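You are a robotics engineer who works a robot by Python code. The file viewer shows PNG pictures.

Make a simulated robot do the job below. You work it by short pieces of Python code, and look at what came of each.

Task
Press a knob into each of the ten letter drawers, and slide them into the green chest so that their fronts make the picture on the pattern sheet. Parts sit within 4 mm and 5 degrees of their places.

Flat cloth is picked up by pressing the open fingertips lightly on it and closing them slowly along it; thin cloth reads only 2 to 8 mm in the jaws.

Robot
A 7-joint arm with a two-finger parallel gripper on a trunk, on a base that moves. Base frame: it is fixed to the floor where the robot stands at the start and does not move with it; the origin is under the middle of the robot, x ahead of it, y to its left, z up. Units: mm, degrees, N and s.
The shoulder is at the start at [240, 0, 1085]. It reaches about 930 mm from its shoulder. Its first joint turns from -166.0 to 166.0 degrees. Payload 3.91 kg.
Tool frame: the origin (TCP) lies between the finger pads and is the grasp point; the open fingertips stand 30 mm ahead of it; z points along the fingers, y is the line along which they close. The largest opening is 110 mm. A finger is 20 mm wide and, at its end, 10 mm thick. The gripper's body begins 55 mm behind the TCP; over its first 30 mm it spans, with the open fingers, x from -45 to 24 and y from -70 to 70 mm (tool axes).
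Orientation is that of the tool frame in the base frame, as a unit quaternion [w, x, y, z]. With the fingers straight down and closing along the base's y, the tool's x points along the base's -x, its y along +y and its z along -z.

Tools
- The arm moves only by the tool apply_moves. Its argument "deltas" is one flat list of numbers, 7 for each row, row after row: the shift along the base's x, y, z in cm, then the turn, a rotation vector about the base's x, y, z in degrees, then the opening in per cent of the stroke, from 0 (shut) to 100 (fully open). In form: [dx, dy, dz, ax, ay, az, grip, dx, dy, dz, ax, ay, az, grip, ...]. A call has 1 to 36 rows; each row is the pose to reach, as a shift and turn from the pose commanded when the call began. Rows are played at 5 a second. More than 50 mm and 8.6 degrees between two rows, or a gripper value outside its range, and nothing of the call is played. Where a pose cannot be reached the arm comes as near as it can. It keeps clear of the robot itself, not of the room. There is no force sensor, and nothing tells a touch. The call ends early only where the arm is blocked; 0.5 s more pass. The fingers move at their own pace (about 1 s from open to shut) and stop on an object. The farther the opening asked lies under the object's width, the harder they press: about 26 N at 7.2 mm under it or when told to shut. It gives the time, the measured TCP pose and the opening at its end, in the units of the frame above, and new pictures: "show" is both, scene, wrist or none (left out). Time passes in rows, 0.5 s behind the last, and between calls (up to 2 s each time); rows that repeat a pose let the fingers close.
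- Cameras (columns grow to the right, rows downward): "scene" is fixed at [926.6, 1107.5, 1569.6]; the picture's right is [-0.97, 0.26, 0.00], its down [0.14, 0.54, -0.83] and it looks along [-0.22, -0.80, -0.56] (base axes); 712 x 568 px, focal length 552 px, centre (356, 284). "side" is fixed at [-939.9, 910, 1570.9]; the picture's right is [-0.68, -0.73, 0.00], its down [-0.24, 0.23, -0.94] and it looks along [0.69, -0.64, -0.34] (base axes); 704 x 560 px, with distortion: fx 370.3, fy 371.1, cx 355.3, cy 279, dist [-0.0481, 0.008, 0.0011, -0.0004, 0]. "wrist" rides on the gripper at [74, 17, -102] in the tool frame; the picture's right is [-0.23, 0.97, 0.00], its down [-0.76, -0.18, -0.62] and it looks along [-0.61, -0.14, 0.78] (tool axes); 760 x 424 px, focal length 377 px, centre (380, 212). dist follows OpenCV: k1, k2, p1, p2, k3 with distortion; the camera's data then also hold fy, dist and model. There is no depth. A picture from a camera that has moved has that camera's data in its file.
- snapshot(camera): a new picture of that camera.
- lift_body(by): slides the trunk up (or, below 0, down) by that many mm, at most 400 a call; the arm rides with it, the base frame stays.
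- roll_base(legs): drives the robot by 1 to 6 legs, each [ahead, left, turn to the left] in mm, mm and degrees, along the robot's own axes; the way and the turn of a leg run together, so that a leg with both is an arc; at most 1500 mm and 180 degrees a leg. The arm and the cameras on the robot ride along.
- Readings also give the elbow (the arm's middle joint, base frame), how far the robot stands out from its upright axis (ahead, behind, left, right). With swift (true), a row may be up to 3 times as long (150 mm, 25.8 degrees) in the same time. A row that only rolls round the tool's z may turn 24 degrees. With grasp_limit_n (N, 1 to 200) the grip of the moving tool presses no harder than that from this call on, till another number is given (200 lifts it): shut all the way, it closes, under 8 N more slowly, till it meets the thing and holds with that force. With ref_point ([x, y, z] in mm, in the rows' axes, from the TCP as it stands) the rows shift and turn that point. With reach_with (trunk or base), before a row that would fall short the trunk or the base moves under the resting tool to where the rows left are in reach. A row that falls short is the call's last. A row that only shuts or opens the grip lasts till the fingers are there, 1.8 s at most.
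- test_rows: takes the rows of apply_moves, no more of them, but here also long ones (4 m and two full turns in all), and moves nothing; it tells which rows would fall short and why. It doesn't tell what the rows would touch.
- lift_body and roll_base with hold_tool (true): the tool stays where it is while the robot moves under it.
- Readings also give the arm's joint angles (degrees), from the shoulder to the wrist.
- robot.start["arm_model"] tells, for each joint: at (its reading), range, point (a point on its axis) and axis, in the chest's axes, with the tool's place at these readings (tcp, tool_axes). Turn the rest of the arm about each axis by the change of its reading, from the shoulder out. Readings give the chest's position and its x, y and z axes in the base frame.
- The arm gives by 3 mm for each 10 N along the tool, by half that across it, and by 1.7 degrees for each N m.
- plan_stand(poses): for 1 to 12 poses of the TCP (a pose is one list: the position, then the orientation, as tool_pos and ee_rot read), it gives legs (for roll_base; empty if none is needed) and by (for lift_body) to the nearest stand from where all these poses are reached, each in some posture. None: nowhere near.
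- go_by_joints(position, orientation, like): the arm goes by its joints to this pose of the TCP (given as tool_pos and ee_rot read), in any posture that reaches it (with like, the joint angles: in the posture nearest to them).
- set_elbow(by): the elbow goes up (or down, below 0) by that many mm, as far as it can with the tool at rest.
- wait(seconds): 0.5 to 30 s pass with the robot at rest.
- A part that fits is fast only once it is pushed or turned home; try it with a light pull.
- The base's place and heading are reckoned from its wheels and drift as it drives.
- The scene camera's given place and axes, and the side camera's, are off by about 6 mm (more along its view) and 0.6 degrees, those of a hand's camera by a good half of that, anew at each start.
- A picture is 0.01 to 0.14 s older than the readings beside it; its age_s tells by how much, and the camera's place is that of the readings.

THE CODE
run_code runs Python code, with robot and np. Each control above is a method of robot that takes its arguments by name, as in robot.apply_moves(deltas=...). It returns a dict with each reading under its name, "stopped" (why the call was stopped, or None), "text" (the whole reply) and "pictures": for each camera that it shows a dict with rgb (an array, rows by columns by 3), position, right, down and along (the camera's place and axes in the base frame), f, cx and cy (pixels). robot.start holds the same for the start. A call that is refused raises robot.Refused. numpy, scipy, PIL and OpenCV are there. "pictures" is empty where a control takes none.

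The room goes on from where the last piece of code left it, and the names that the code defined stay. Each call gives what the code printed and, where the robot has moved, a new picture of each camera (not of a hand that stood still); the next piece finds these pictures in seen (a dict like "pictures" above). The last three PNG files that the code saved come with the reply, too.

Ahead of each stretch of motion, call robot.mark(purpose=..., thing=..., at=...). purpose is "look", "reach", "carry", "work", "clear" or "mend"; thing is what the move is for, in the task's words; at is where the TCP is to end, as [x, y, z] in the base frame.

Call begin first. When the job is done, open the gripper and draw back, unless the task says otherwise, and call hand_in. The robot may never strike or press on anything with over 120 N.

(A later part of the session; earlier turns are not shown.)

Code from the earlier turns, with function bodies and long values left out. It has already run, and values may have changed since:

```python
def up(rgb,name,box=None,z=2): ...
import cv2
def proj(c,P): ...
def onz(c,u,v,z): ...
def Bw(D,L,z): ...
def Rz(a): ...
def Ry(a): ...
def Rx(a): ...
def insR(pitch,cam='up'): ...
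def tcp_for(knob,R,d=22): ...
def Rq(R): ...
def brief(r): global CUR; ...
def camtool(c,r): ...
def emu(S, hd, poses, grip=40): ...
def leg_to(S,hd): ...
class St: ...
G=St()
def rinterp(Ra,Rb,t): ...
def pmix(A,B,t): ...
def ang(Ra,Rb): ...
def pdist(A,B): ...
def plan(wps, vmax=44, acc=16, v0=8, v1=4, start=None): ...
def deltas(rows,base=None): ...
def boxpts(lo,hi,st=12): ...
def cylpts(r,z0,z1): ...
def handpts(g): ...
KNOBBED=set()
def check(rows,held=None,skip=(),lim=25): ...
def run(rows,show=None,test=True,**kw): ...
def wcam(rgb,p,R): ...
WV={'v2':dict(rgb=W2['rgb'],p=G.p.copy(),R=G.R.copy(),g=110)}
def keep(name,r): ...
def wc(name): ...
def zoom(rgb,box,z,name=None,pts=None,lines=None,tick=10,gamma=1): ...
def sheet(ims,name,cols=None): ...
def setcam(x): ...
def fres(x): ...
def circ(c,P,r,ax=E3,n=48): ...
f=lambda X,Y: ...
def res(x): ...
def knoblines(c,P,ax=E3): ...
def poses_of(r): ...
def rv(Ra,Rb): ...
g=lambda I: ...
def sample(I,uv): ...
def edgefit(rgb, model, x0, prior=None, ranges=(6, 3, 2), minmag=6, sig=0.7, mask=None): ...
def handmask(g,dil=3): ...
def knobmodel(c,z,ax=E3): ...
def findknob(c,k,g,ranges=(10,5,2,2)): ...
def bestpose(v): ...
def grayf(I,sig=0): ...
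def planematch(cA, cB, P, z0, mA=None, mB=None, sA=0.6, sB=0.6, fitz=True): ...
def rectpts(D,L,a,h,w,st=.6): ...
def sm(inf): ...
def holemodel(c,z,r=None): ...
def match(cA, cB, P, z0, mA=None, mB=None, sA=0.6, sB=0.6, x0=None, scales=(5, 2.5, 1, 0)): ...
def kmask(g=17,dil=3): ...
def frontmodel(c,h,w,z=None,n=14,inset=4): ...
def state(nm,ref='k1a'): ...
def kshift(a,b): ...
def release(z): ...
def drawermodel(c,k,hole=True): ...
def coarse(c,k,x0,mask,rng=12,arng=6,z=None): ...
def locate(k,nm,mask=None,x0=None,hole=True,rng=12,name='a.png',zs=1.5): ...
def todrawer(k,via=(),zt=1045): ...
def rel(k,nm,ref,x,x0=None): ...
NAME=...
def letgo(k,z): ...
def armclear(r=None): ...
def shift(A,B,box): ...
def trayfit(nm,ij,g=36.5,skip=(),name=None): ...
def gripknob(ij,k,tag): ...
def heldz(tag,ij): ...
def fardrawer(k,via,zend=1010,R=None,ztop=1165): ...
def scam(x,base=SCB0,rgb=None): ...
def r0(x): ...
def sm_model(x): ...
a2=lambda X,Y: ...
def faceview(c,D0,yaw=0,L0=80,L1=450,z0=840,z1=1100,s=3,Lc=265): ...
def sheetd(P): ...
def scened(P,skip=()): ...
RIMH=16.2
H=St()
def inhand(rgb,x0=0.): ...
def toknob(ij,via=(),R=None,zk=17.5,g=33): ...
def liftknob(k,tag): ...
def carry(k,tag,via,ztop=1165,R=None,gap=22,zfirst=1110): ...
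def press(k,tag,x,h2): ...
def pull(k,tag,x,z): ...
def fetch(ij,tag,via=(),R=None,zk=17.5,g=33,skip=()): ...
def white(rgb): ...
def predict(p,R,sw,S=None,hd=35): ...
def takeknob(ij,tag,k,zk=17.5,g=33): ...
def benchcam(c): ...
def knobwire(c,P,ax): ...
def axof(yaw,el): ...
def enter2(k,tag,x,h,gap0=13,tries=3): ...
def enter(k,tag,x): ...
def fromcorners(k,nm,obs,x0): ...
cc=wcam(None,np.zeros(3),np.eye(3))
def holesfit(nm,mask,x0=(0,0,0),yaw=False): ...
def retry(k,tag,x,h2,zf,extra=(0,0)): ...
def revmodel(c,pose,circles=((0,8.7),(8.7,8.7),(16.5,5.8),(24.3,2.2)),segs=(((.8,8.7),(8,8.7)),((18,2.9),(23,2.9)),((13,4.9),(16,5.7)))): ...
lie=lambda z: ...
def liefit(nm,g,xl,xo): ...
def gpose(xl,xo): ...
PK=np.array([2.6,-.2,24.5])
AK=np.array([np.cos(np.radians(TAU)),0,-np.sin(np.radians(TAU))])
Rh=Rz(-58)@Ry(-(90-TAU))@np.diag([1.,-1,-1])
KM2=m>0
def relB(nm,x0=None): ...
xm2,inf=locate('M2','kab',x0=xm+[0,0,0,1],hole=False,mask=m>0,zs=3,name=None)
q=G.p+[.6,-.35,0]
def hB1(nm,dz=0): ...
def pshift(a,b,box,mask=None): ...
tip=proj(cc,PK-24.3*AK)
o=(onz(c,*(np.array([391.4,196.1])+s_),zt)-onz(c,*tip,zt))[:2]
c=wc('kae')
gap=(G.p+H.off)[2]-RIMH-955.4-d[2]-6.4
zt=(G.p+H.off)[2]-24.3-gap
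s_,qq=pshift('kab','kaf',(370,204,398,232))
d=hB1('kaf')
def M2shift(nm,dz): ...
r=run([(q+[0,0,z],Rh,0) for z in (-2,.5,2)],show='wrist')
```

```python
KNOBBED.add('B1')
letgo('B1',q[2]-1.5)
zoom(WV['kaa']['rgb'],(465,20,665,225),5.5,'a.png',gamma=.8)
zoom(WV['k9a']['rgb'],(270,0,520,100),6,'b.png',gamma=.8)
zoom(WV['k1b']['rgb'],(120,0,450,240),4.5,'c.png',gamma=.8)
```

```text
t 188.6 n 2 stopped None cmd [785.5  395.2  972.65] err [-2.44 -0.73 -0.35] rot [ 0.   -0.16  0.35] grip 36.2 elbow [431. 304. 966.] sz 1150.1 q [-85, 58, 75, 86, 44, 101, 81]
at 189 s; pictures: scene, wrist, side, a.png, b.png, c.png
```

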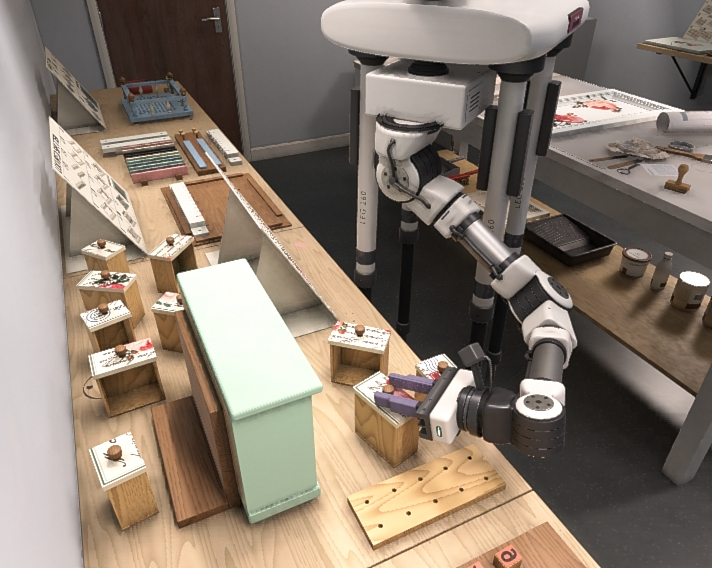

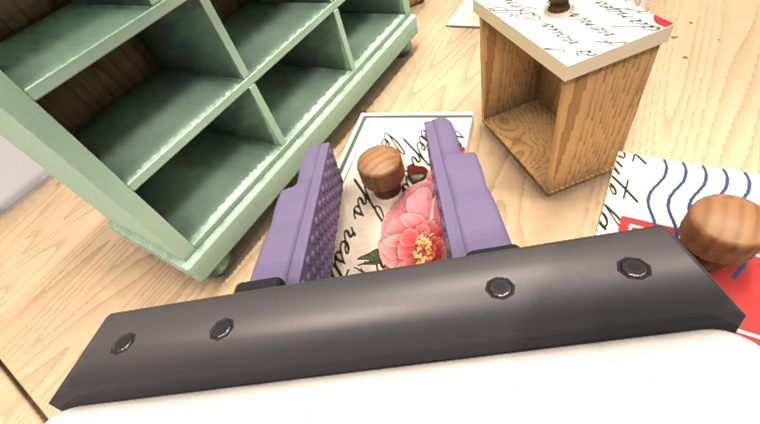

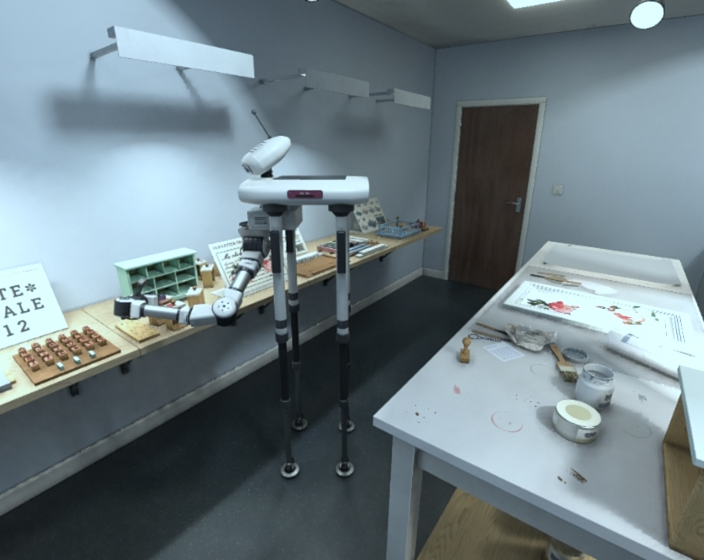

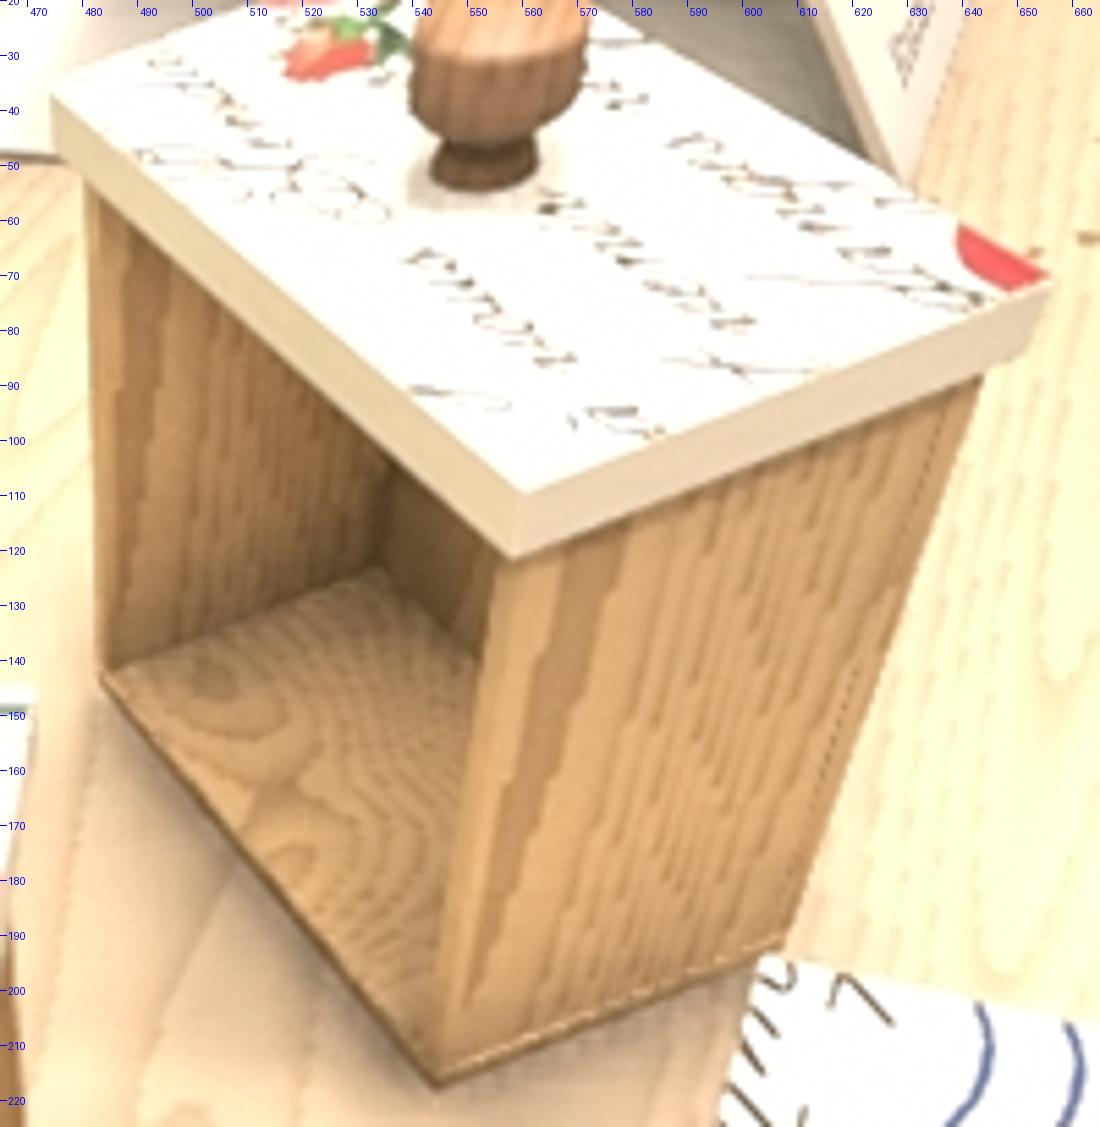

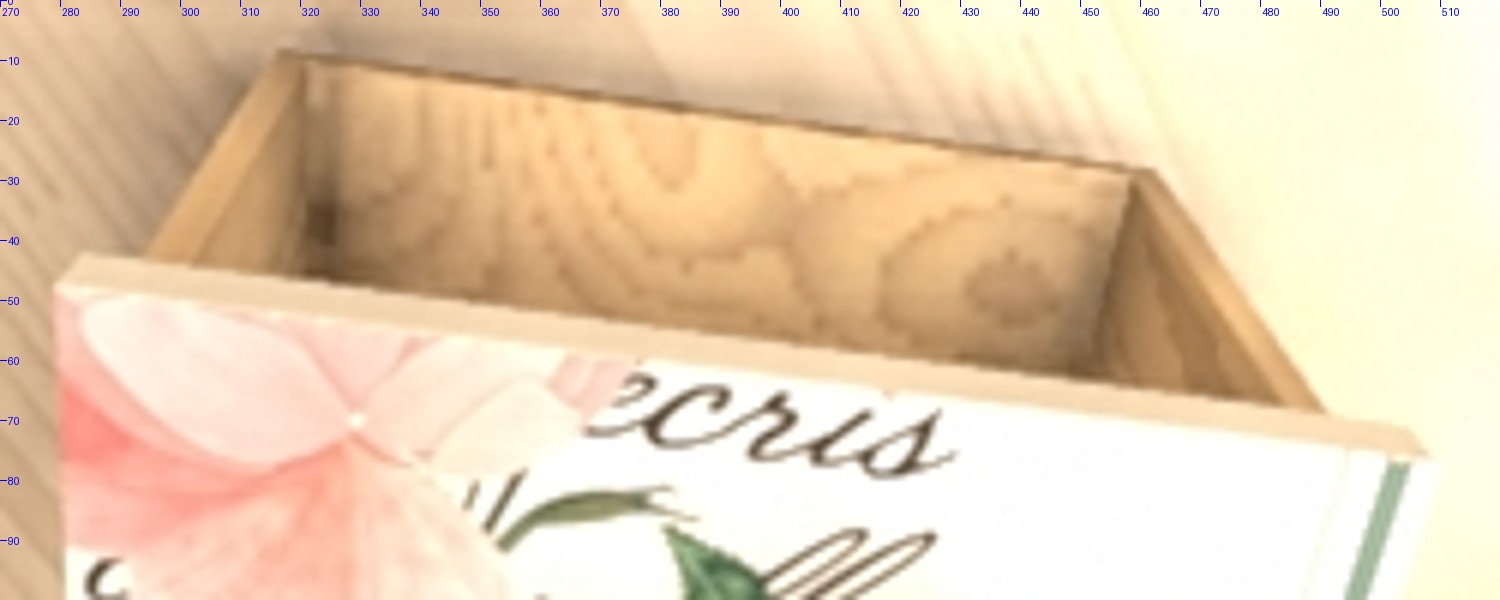

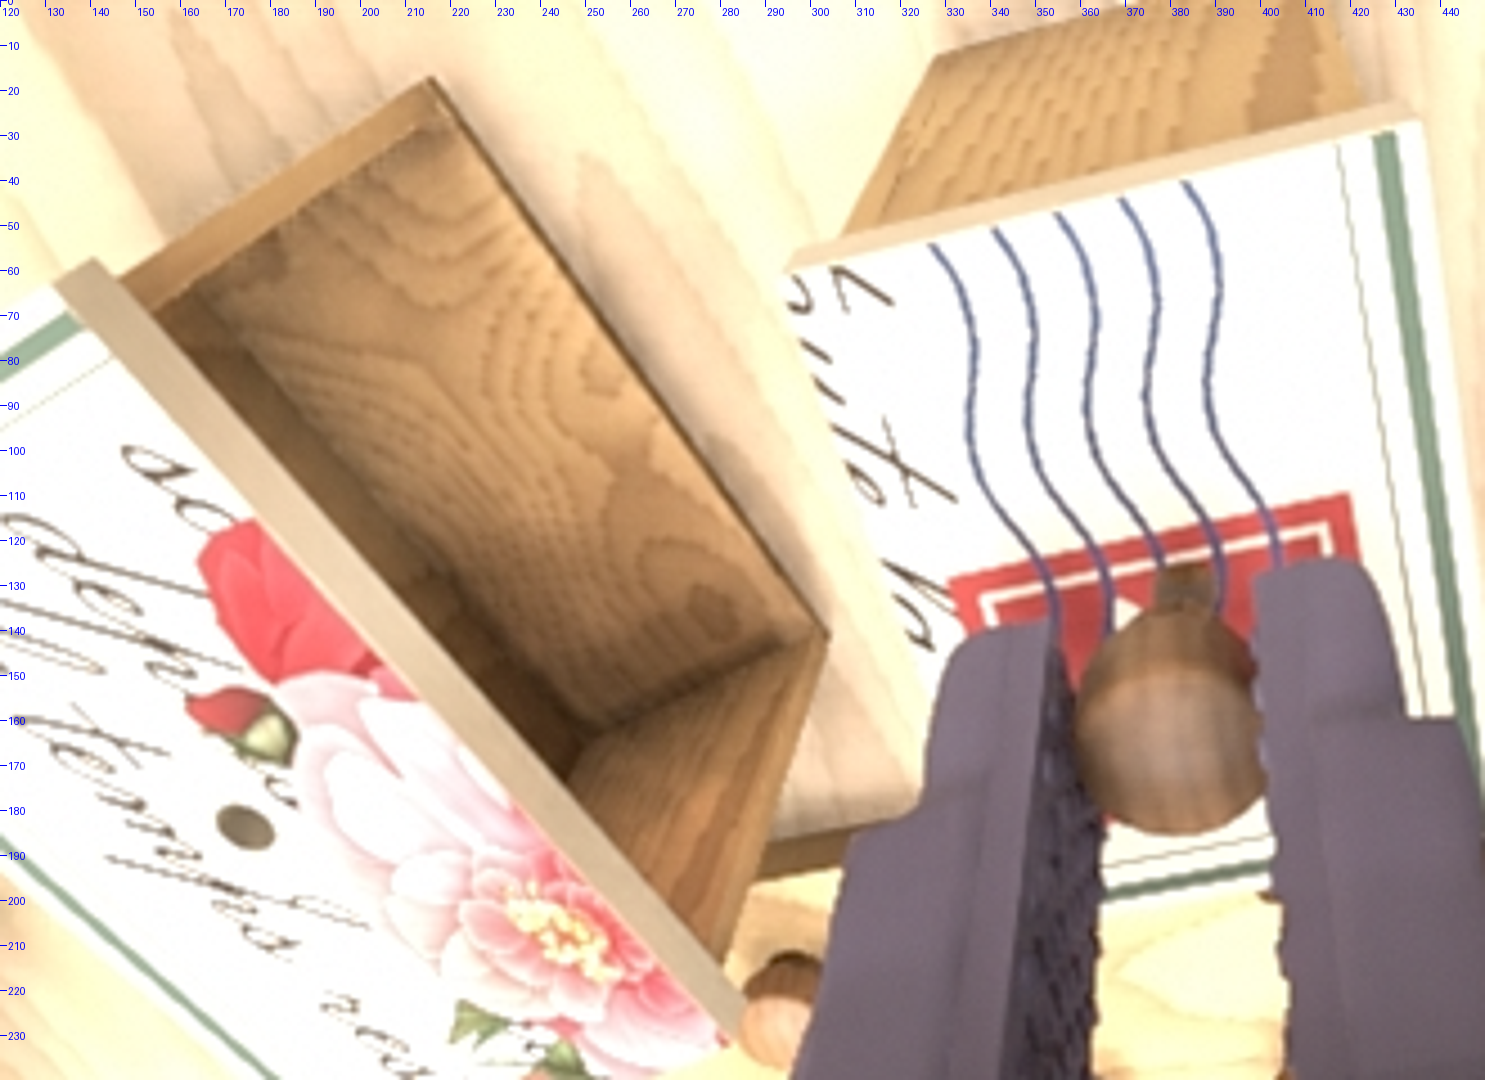

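```python
import inspect, types
from PIL import Image
s1=robot.snapshot(camera='scene'); s2=robot.snapshot(camera='side'); s3=robot.snapshot(camera='wrist')
up(s1['pictures']['scene']['rgb'],'a.png',z=2)
up(s2['pictures']['side']['rgb'],'b.png',z=2)
up(s3['pictures']['wrist']['rgb'],'c.png',z=2)
print(s3['text'])
```

```text
taken
at 189 s; pictures: a.png, b.png, c.png
```

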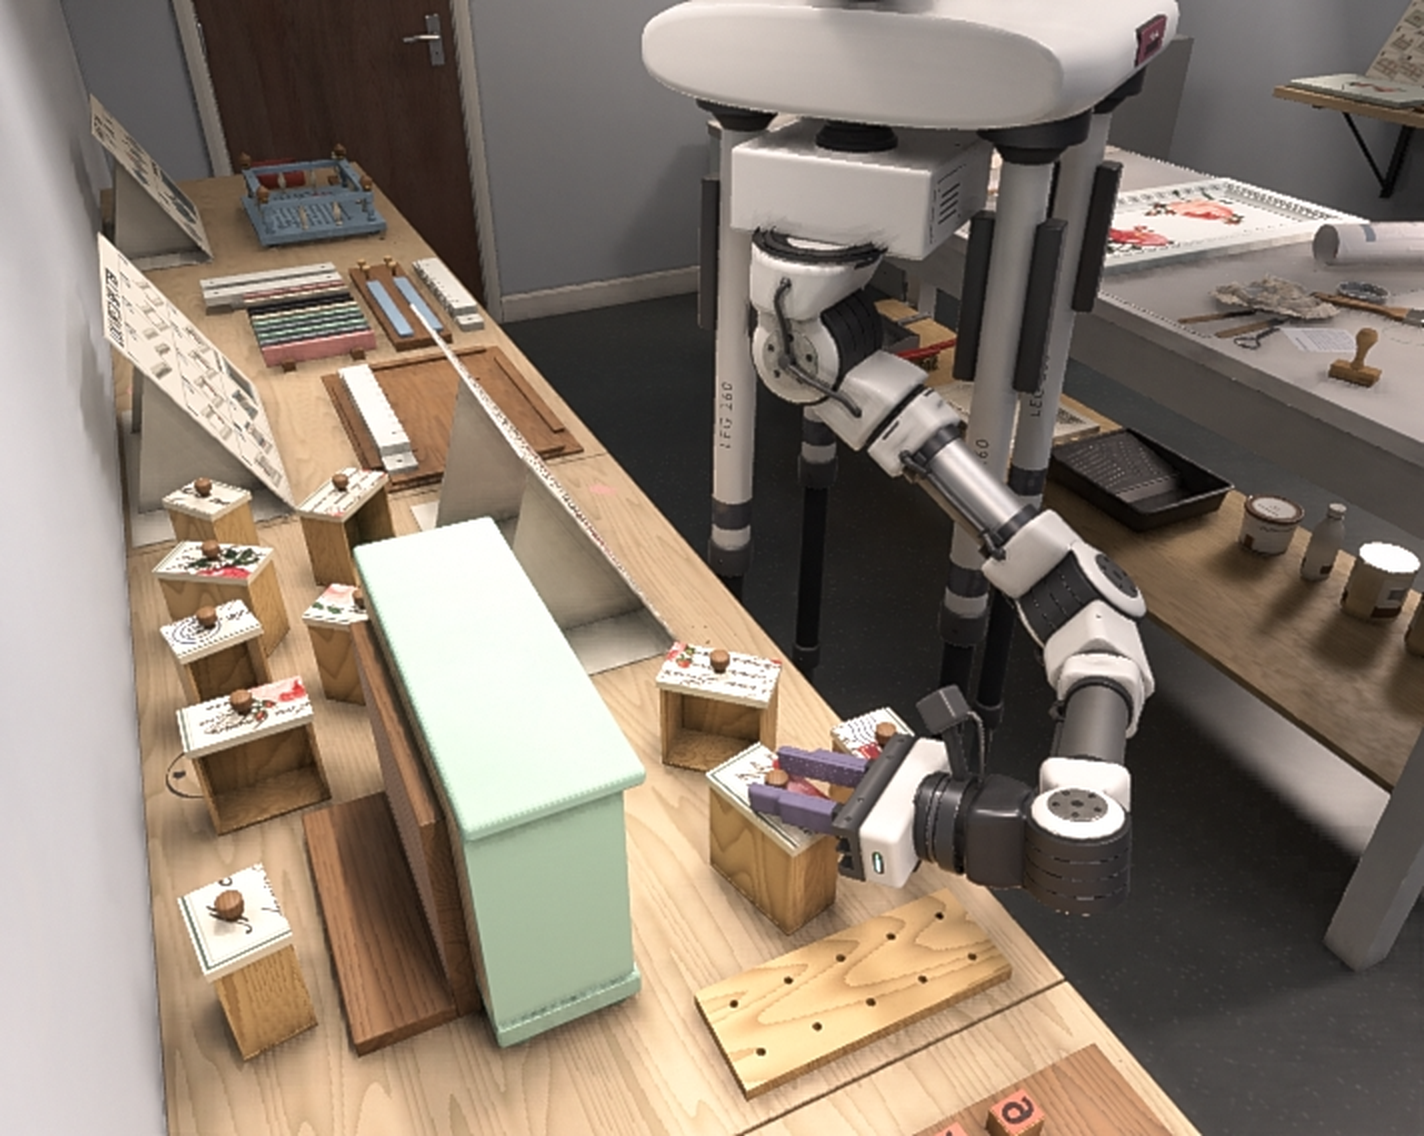

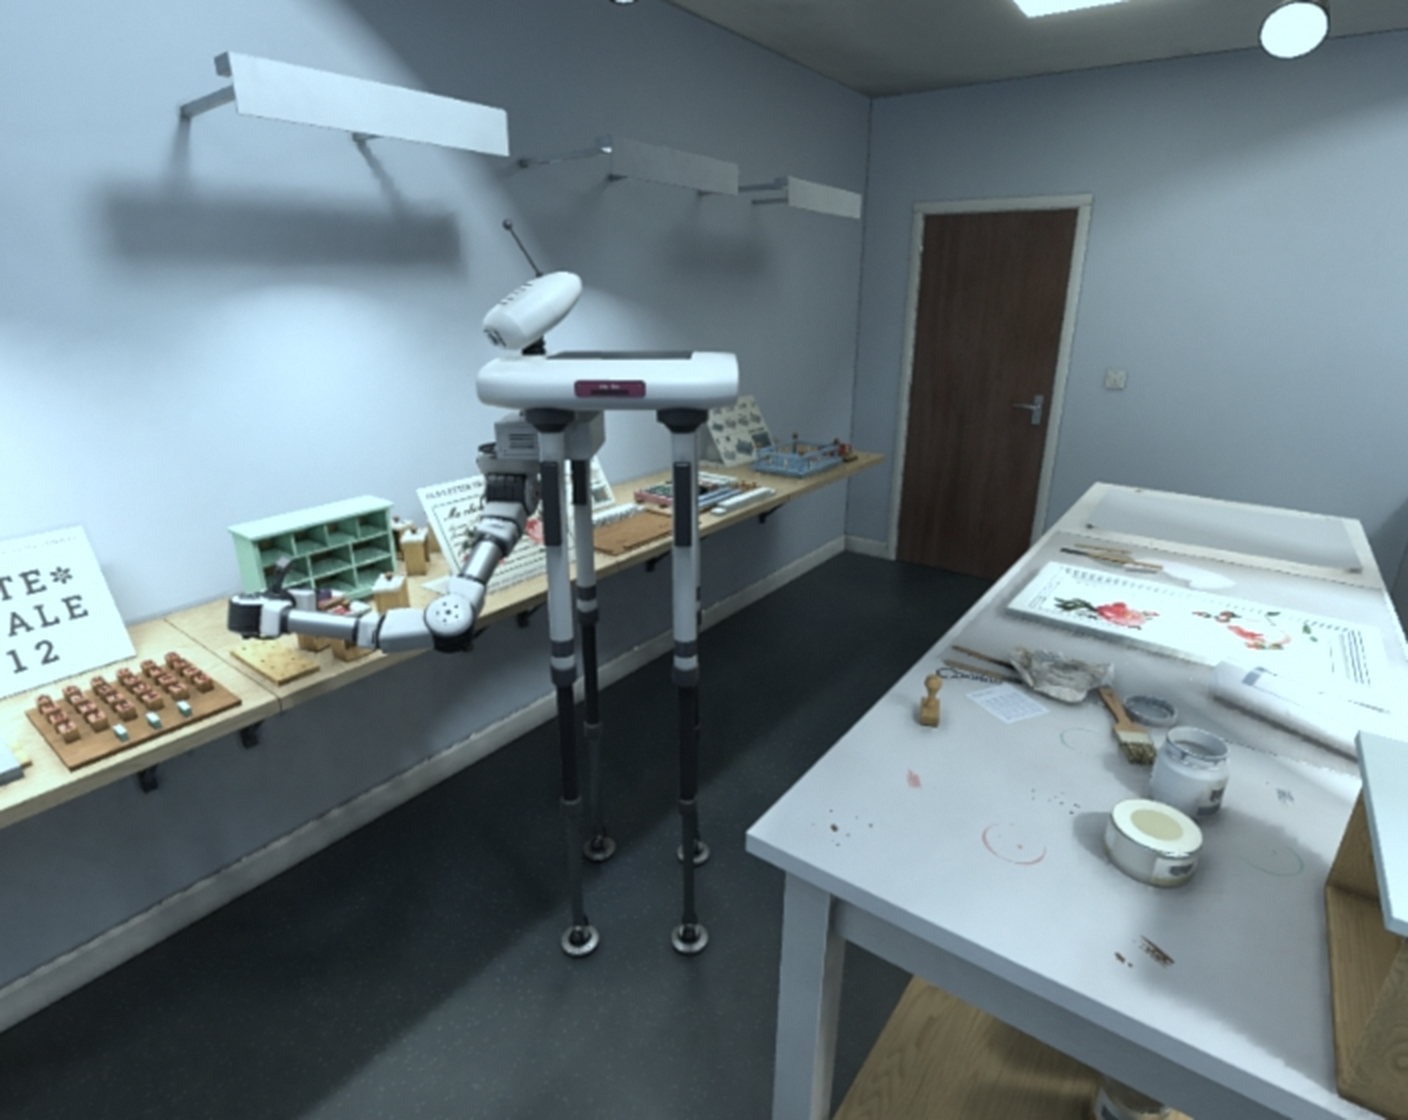

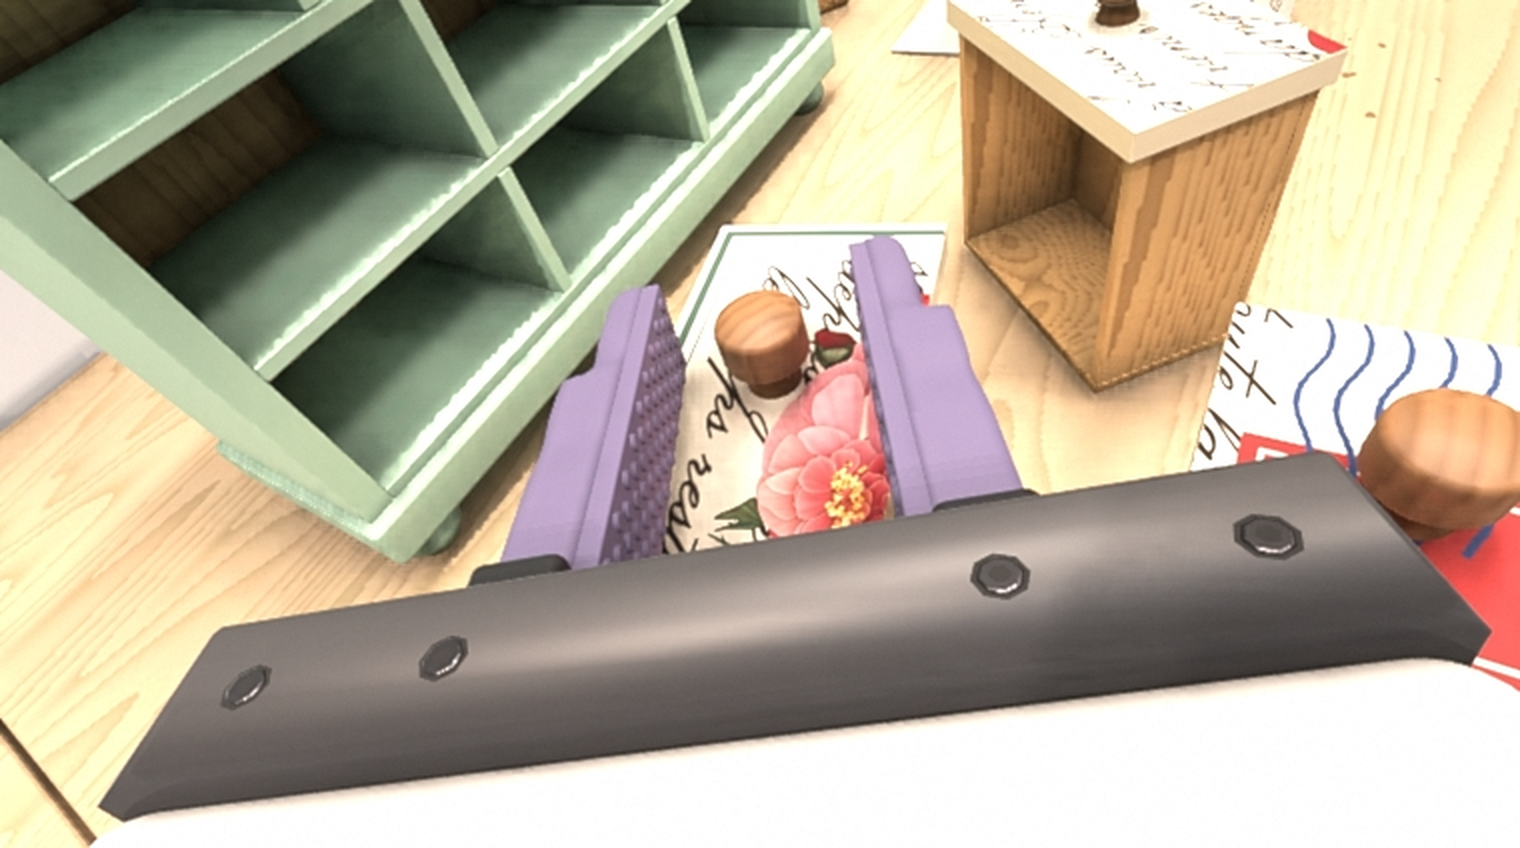

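```python
WV['now']=dict(rgb=s3['pictures']['wrist']['rgb'],p=G.p.copy(),R=G.R.copy(),g=36,r=CUR)
nms=['v2','k1a','k1b','k2a','k2b','kaa','kab','kaf','kap','now']
sheet([Image.fromarray(np.asarray(WV[n]['rgb']).astype(np.uint8)) for n in nms[:6]],'a.png',2)
sheet([Image.fromarray(np.asarray(WV[n]['rgb']).astype(np.uint8)) for n in nms[6:]],'b.png',2)
for n in nms: print(n,WV[n]['p'],wc(n)['position'])
```

```text
v2 [ 659.21  398.36 1199.9 ] [ 642.34  323.28 1305.42]
k1a [ 694.  370. 1022.] [ 677.27  294.89 1127.52]
k1b [ 692.72  370.56 1003.  ] [ 675.99  295.45 1108.52]
k2a [ 768.95  228.78 1012.  ] [ 752.21  153.68 1117.52]
k2b [ 767.    222.55 1000.87] [ 750.27  147.44 1106.39]
kaa [784.49 394.83 996.75] [ 723.88  460.25 1092.15]
kab [784.3  395.59 983.8 ] [ 723.69  461.01 1079.21]
kaf [785.5  395.2  977.75] [ 724.89  460.62 1073.15]
kap [785.5  395.2  969.75] [ 724.89  460.62 1065.15]
now [785.5  395.2  972.65] [ 724.89  460.62 1068.05]
at 189 s; pictures: a.png, b.png
```

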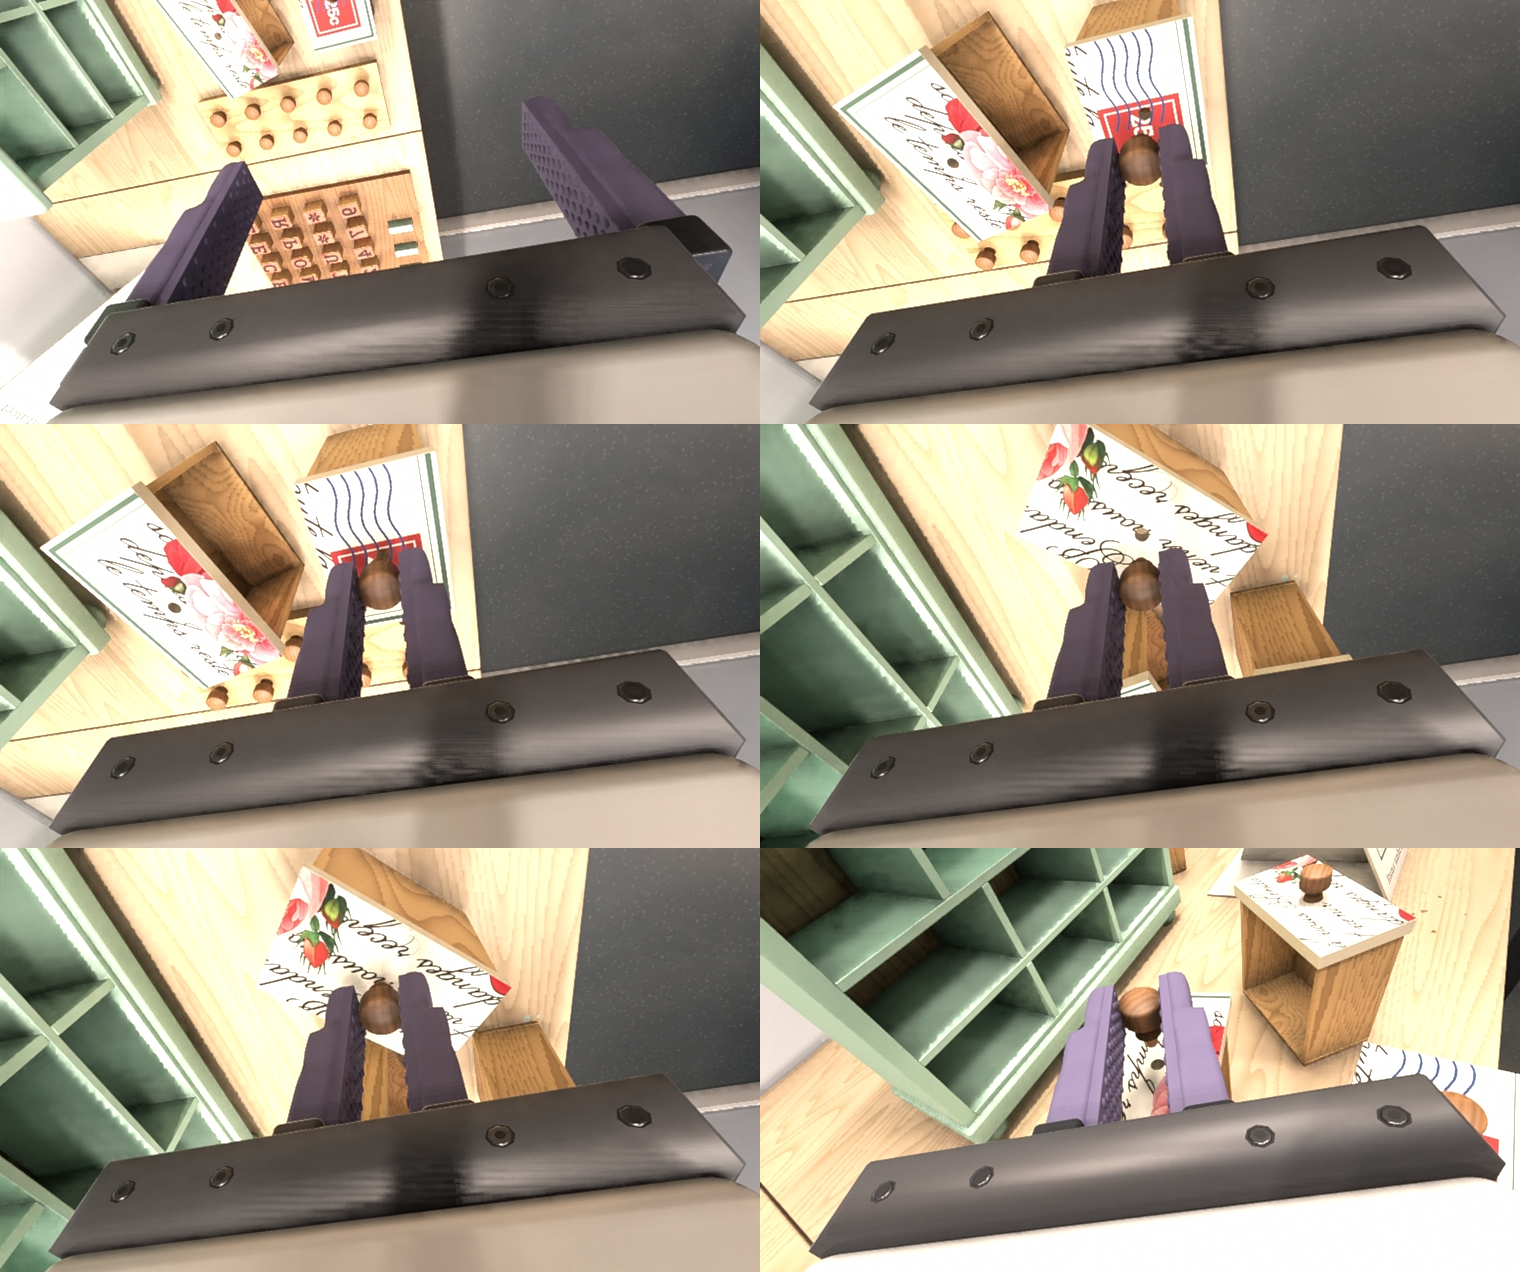

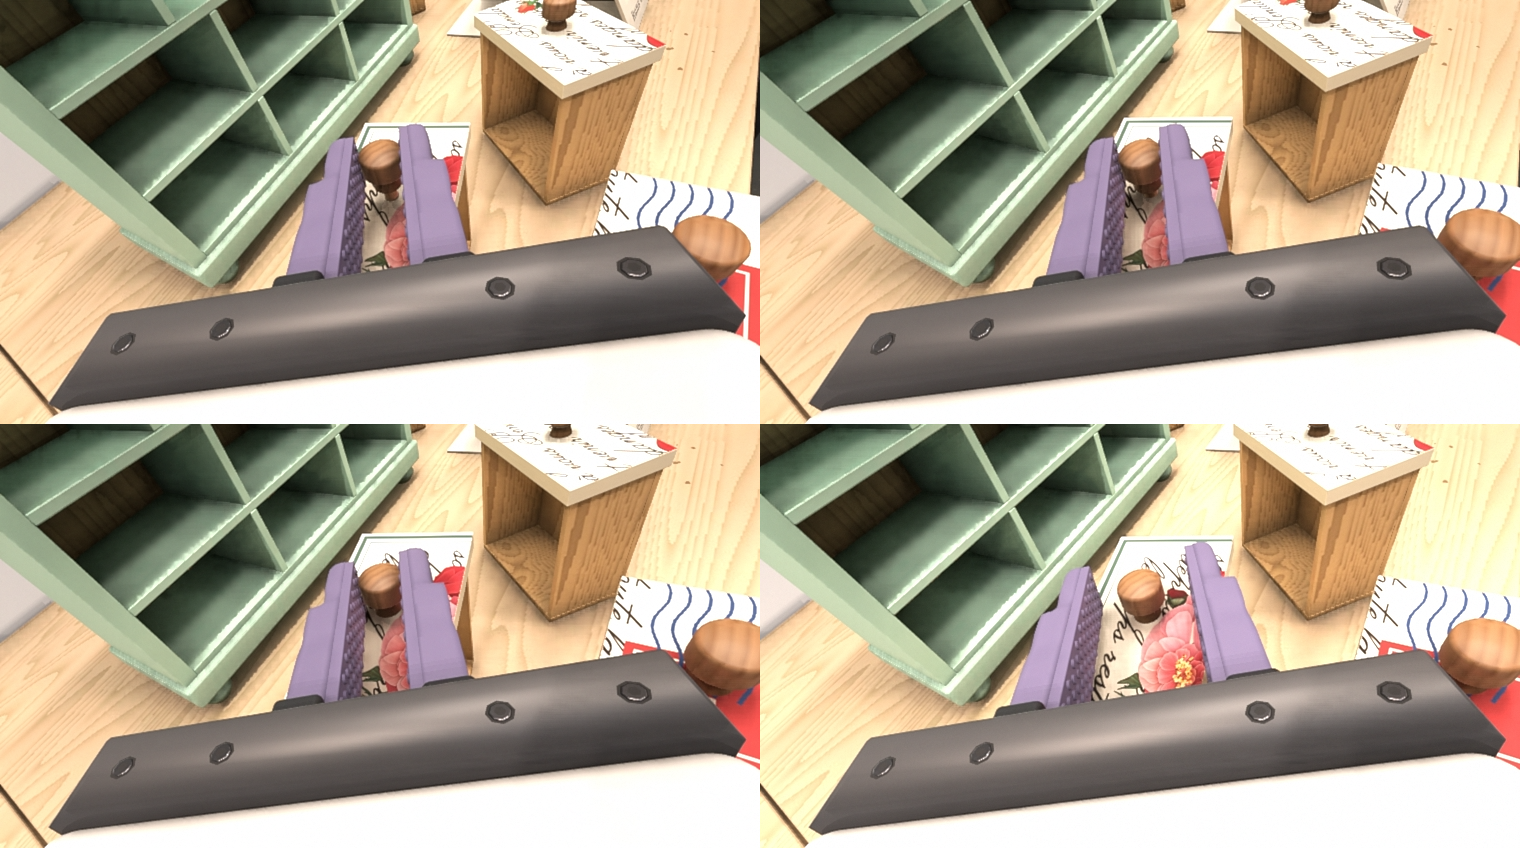

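```python
sheet([faceview(wc(n),936.5,-.6,s=3) for n in ('kaa','k2a')],'a.png',1)
zoom(WV['kaa']['rgb'],(0,0,430,300),3.5,'b.png',tick=20)
```

```text
at 189 s; pictures: a.png, b.png
```

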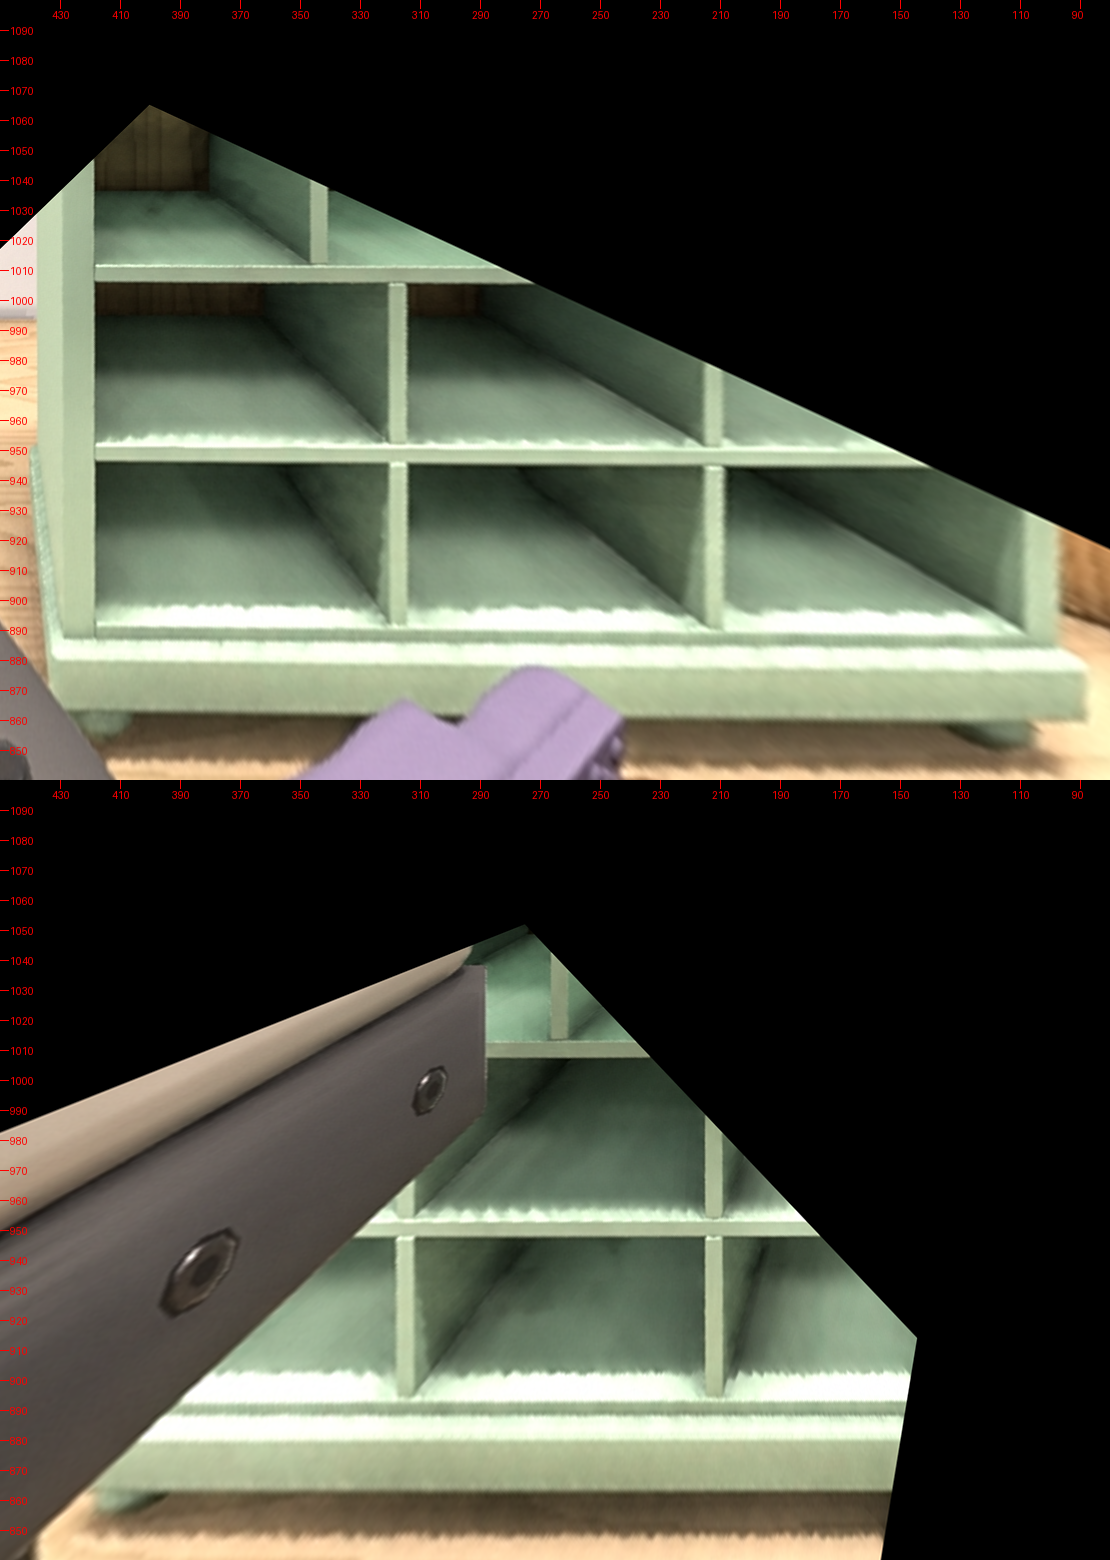

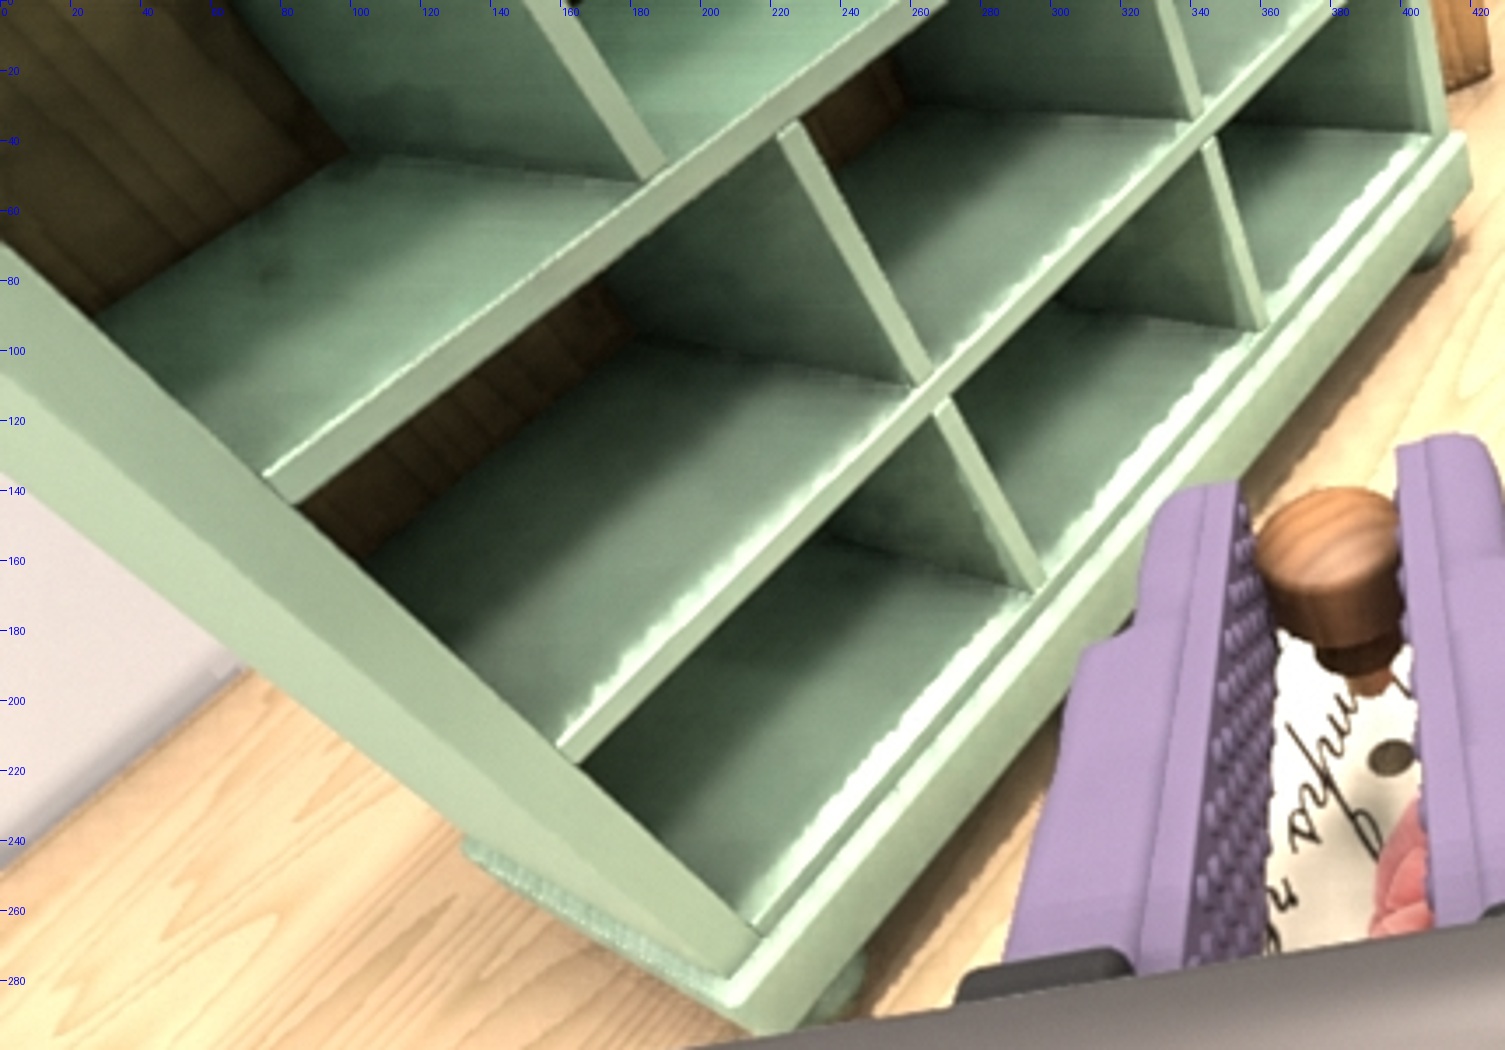

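```python
class CH: pw=103.4; ph=59.9; td=5.5; ts=5.2; rec=0.0
SLOT={'B1':(0,1),'B2':(0,0),'B3':(0,-1),'M1':(1,1),'M2':(1,0),'M3':(1,-1),'T1':(2,1.5),'T2':(2,.5),'T3':(2,-.5),'T4':(2,-1.5)}
def slotrect(k,td=None,ts=None,pw=None,ph=None):
    td=td or CH.td; ts=ts or CH.ts; pw=pw or CH.pw; ph=ph or CH.ph
    r,cx=SLOT[k]; p=pw*(.75 if r==2 else 1)
    return cx*p+(p-td)/2,cx*p-(p-td)/2,r*ph,(r+1)*ph-ts
def chR(x): return Rz(x[3])@(Ry(x[4])@Rx(x[5]) if len(x)>4 else np.eye(3))
def chestmodel(c,slots=None,geo=False,floor=False):
    slots=slots or list(SLOT)
    def m(x):
        A=[];B=[];pol=[]
        kw=dict(td=x[6],ts=x[7],ph=x[8]) if geo else {}
        for k in slots:
            l,r,b,t=slotrect(k,**kw)
            segs=[((l,b),(l,t),10,1),((l,t),(r,t),16,1),((r,t),(r,b),10,1)]+([((r,b),(l,b),12,0)] if floor else [])
            for a,e,n,p in segs:
                s=np.linspace(.08,.92,n)[:,None]; a=np.array(a);e=np.array(e)
                A.append(a+(e-a)*s);B.append(a+(e-a)*(s+.01));pol+=[p]*n
        f=lambda Q:np.c_[np.zeros(len(pol)),np.vstack(Q)]@chR(x[:6]).T+x[:3]
        return proj(c,f(A)),proj(c,f(B)),np.array(pol,float)
    return m
def chestlines(c,x,slots=None):
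    o=[]
    for k in slots or SLOT:
        l,r,b,t=slotrect(k); o.append(proj(c,np.array([[0,l,b],[0,l,t],[0,r,t],[0,r,b],[0,l,b]])@chR(x[:6]).T+x[:3]))
    return o
x0=np.array([935.,265.5,893,-1.5,0,0,5.5,5.2,59.9])
for n,g_ in (('kaa',17),('kab',17),('kaf',17),('kap',17),('now',36),('k2a',17),('k2b',17)):
    c=wc(n); xi=x0.copy()
    if n[:2]=='k2': xi[:4]=[936.5,263.7,893,-.6]
    x,inf=edgefit(c['rgb'],chestmodel(c,geo=True,floor=True),xi,prior=lambda x:[x[4]/.4,x[5]/.4],ranges=(5,3,2,1.5),mask=handmask(g_))
    print(n,x,sm(inf))
    if n=='kaa': zoom(c['rgb'],(0,0,430,300),3.5,'a.png',pts=inf['pts'],tick=0)
    if n=='k2a': zoom(c['rgb'],(0,0,300,380),3,'b.png',pts=inf['pts'],tick=0)
```

```text
kaa [934.79 266.25 891.24  -1.3    0.14  -0.05   5.9    4.79  59.82] {'n': 262, 'N': 480, 'med': 0.08, 'inl': 261}
kab [934.74 266.03 892.88  -1.42   0.02  -0.08   5.96   4.83  59.8 ] {'n': 223, 'N': 480, 'med': 0.07, 'inl': 223}
kaf [934.6  267.44 892.38  -1.44   0.02  -0.06   5.97   4.86  59.84] {'n': 211, 'N': 480, 'med': 0.07, 'inl': 211}
kap [934.33 267.38 895.14  -1.51   0.15   0.07   6.02   6.01  59.85] {'n': 161, 'N': 480, 'med': 0.1, 'inl': 157}
now [935.64 266.85 892.9   -1.41   0.11  -0.12   5.99   4.84  59.8 ] {'n': 201, 'N': 480, 'med': 0.09, 'inl': 200}
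k2a [937.05 263.81 892.    -0.66   0.35  -0.21   5.87   4.87  59.79] {'n': 137, 'N': 480, 'med': 0.08, 'inl': 137}
k2b [936.45 266.3  891.38  -0.71   0.39  -0.28   5.84   4.86  59.79] {'n': 127, 'N': 480, 'med': 0.1, 'inl': 126}
at 189 s; pictures: a.png, b.png
```

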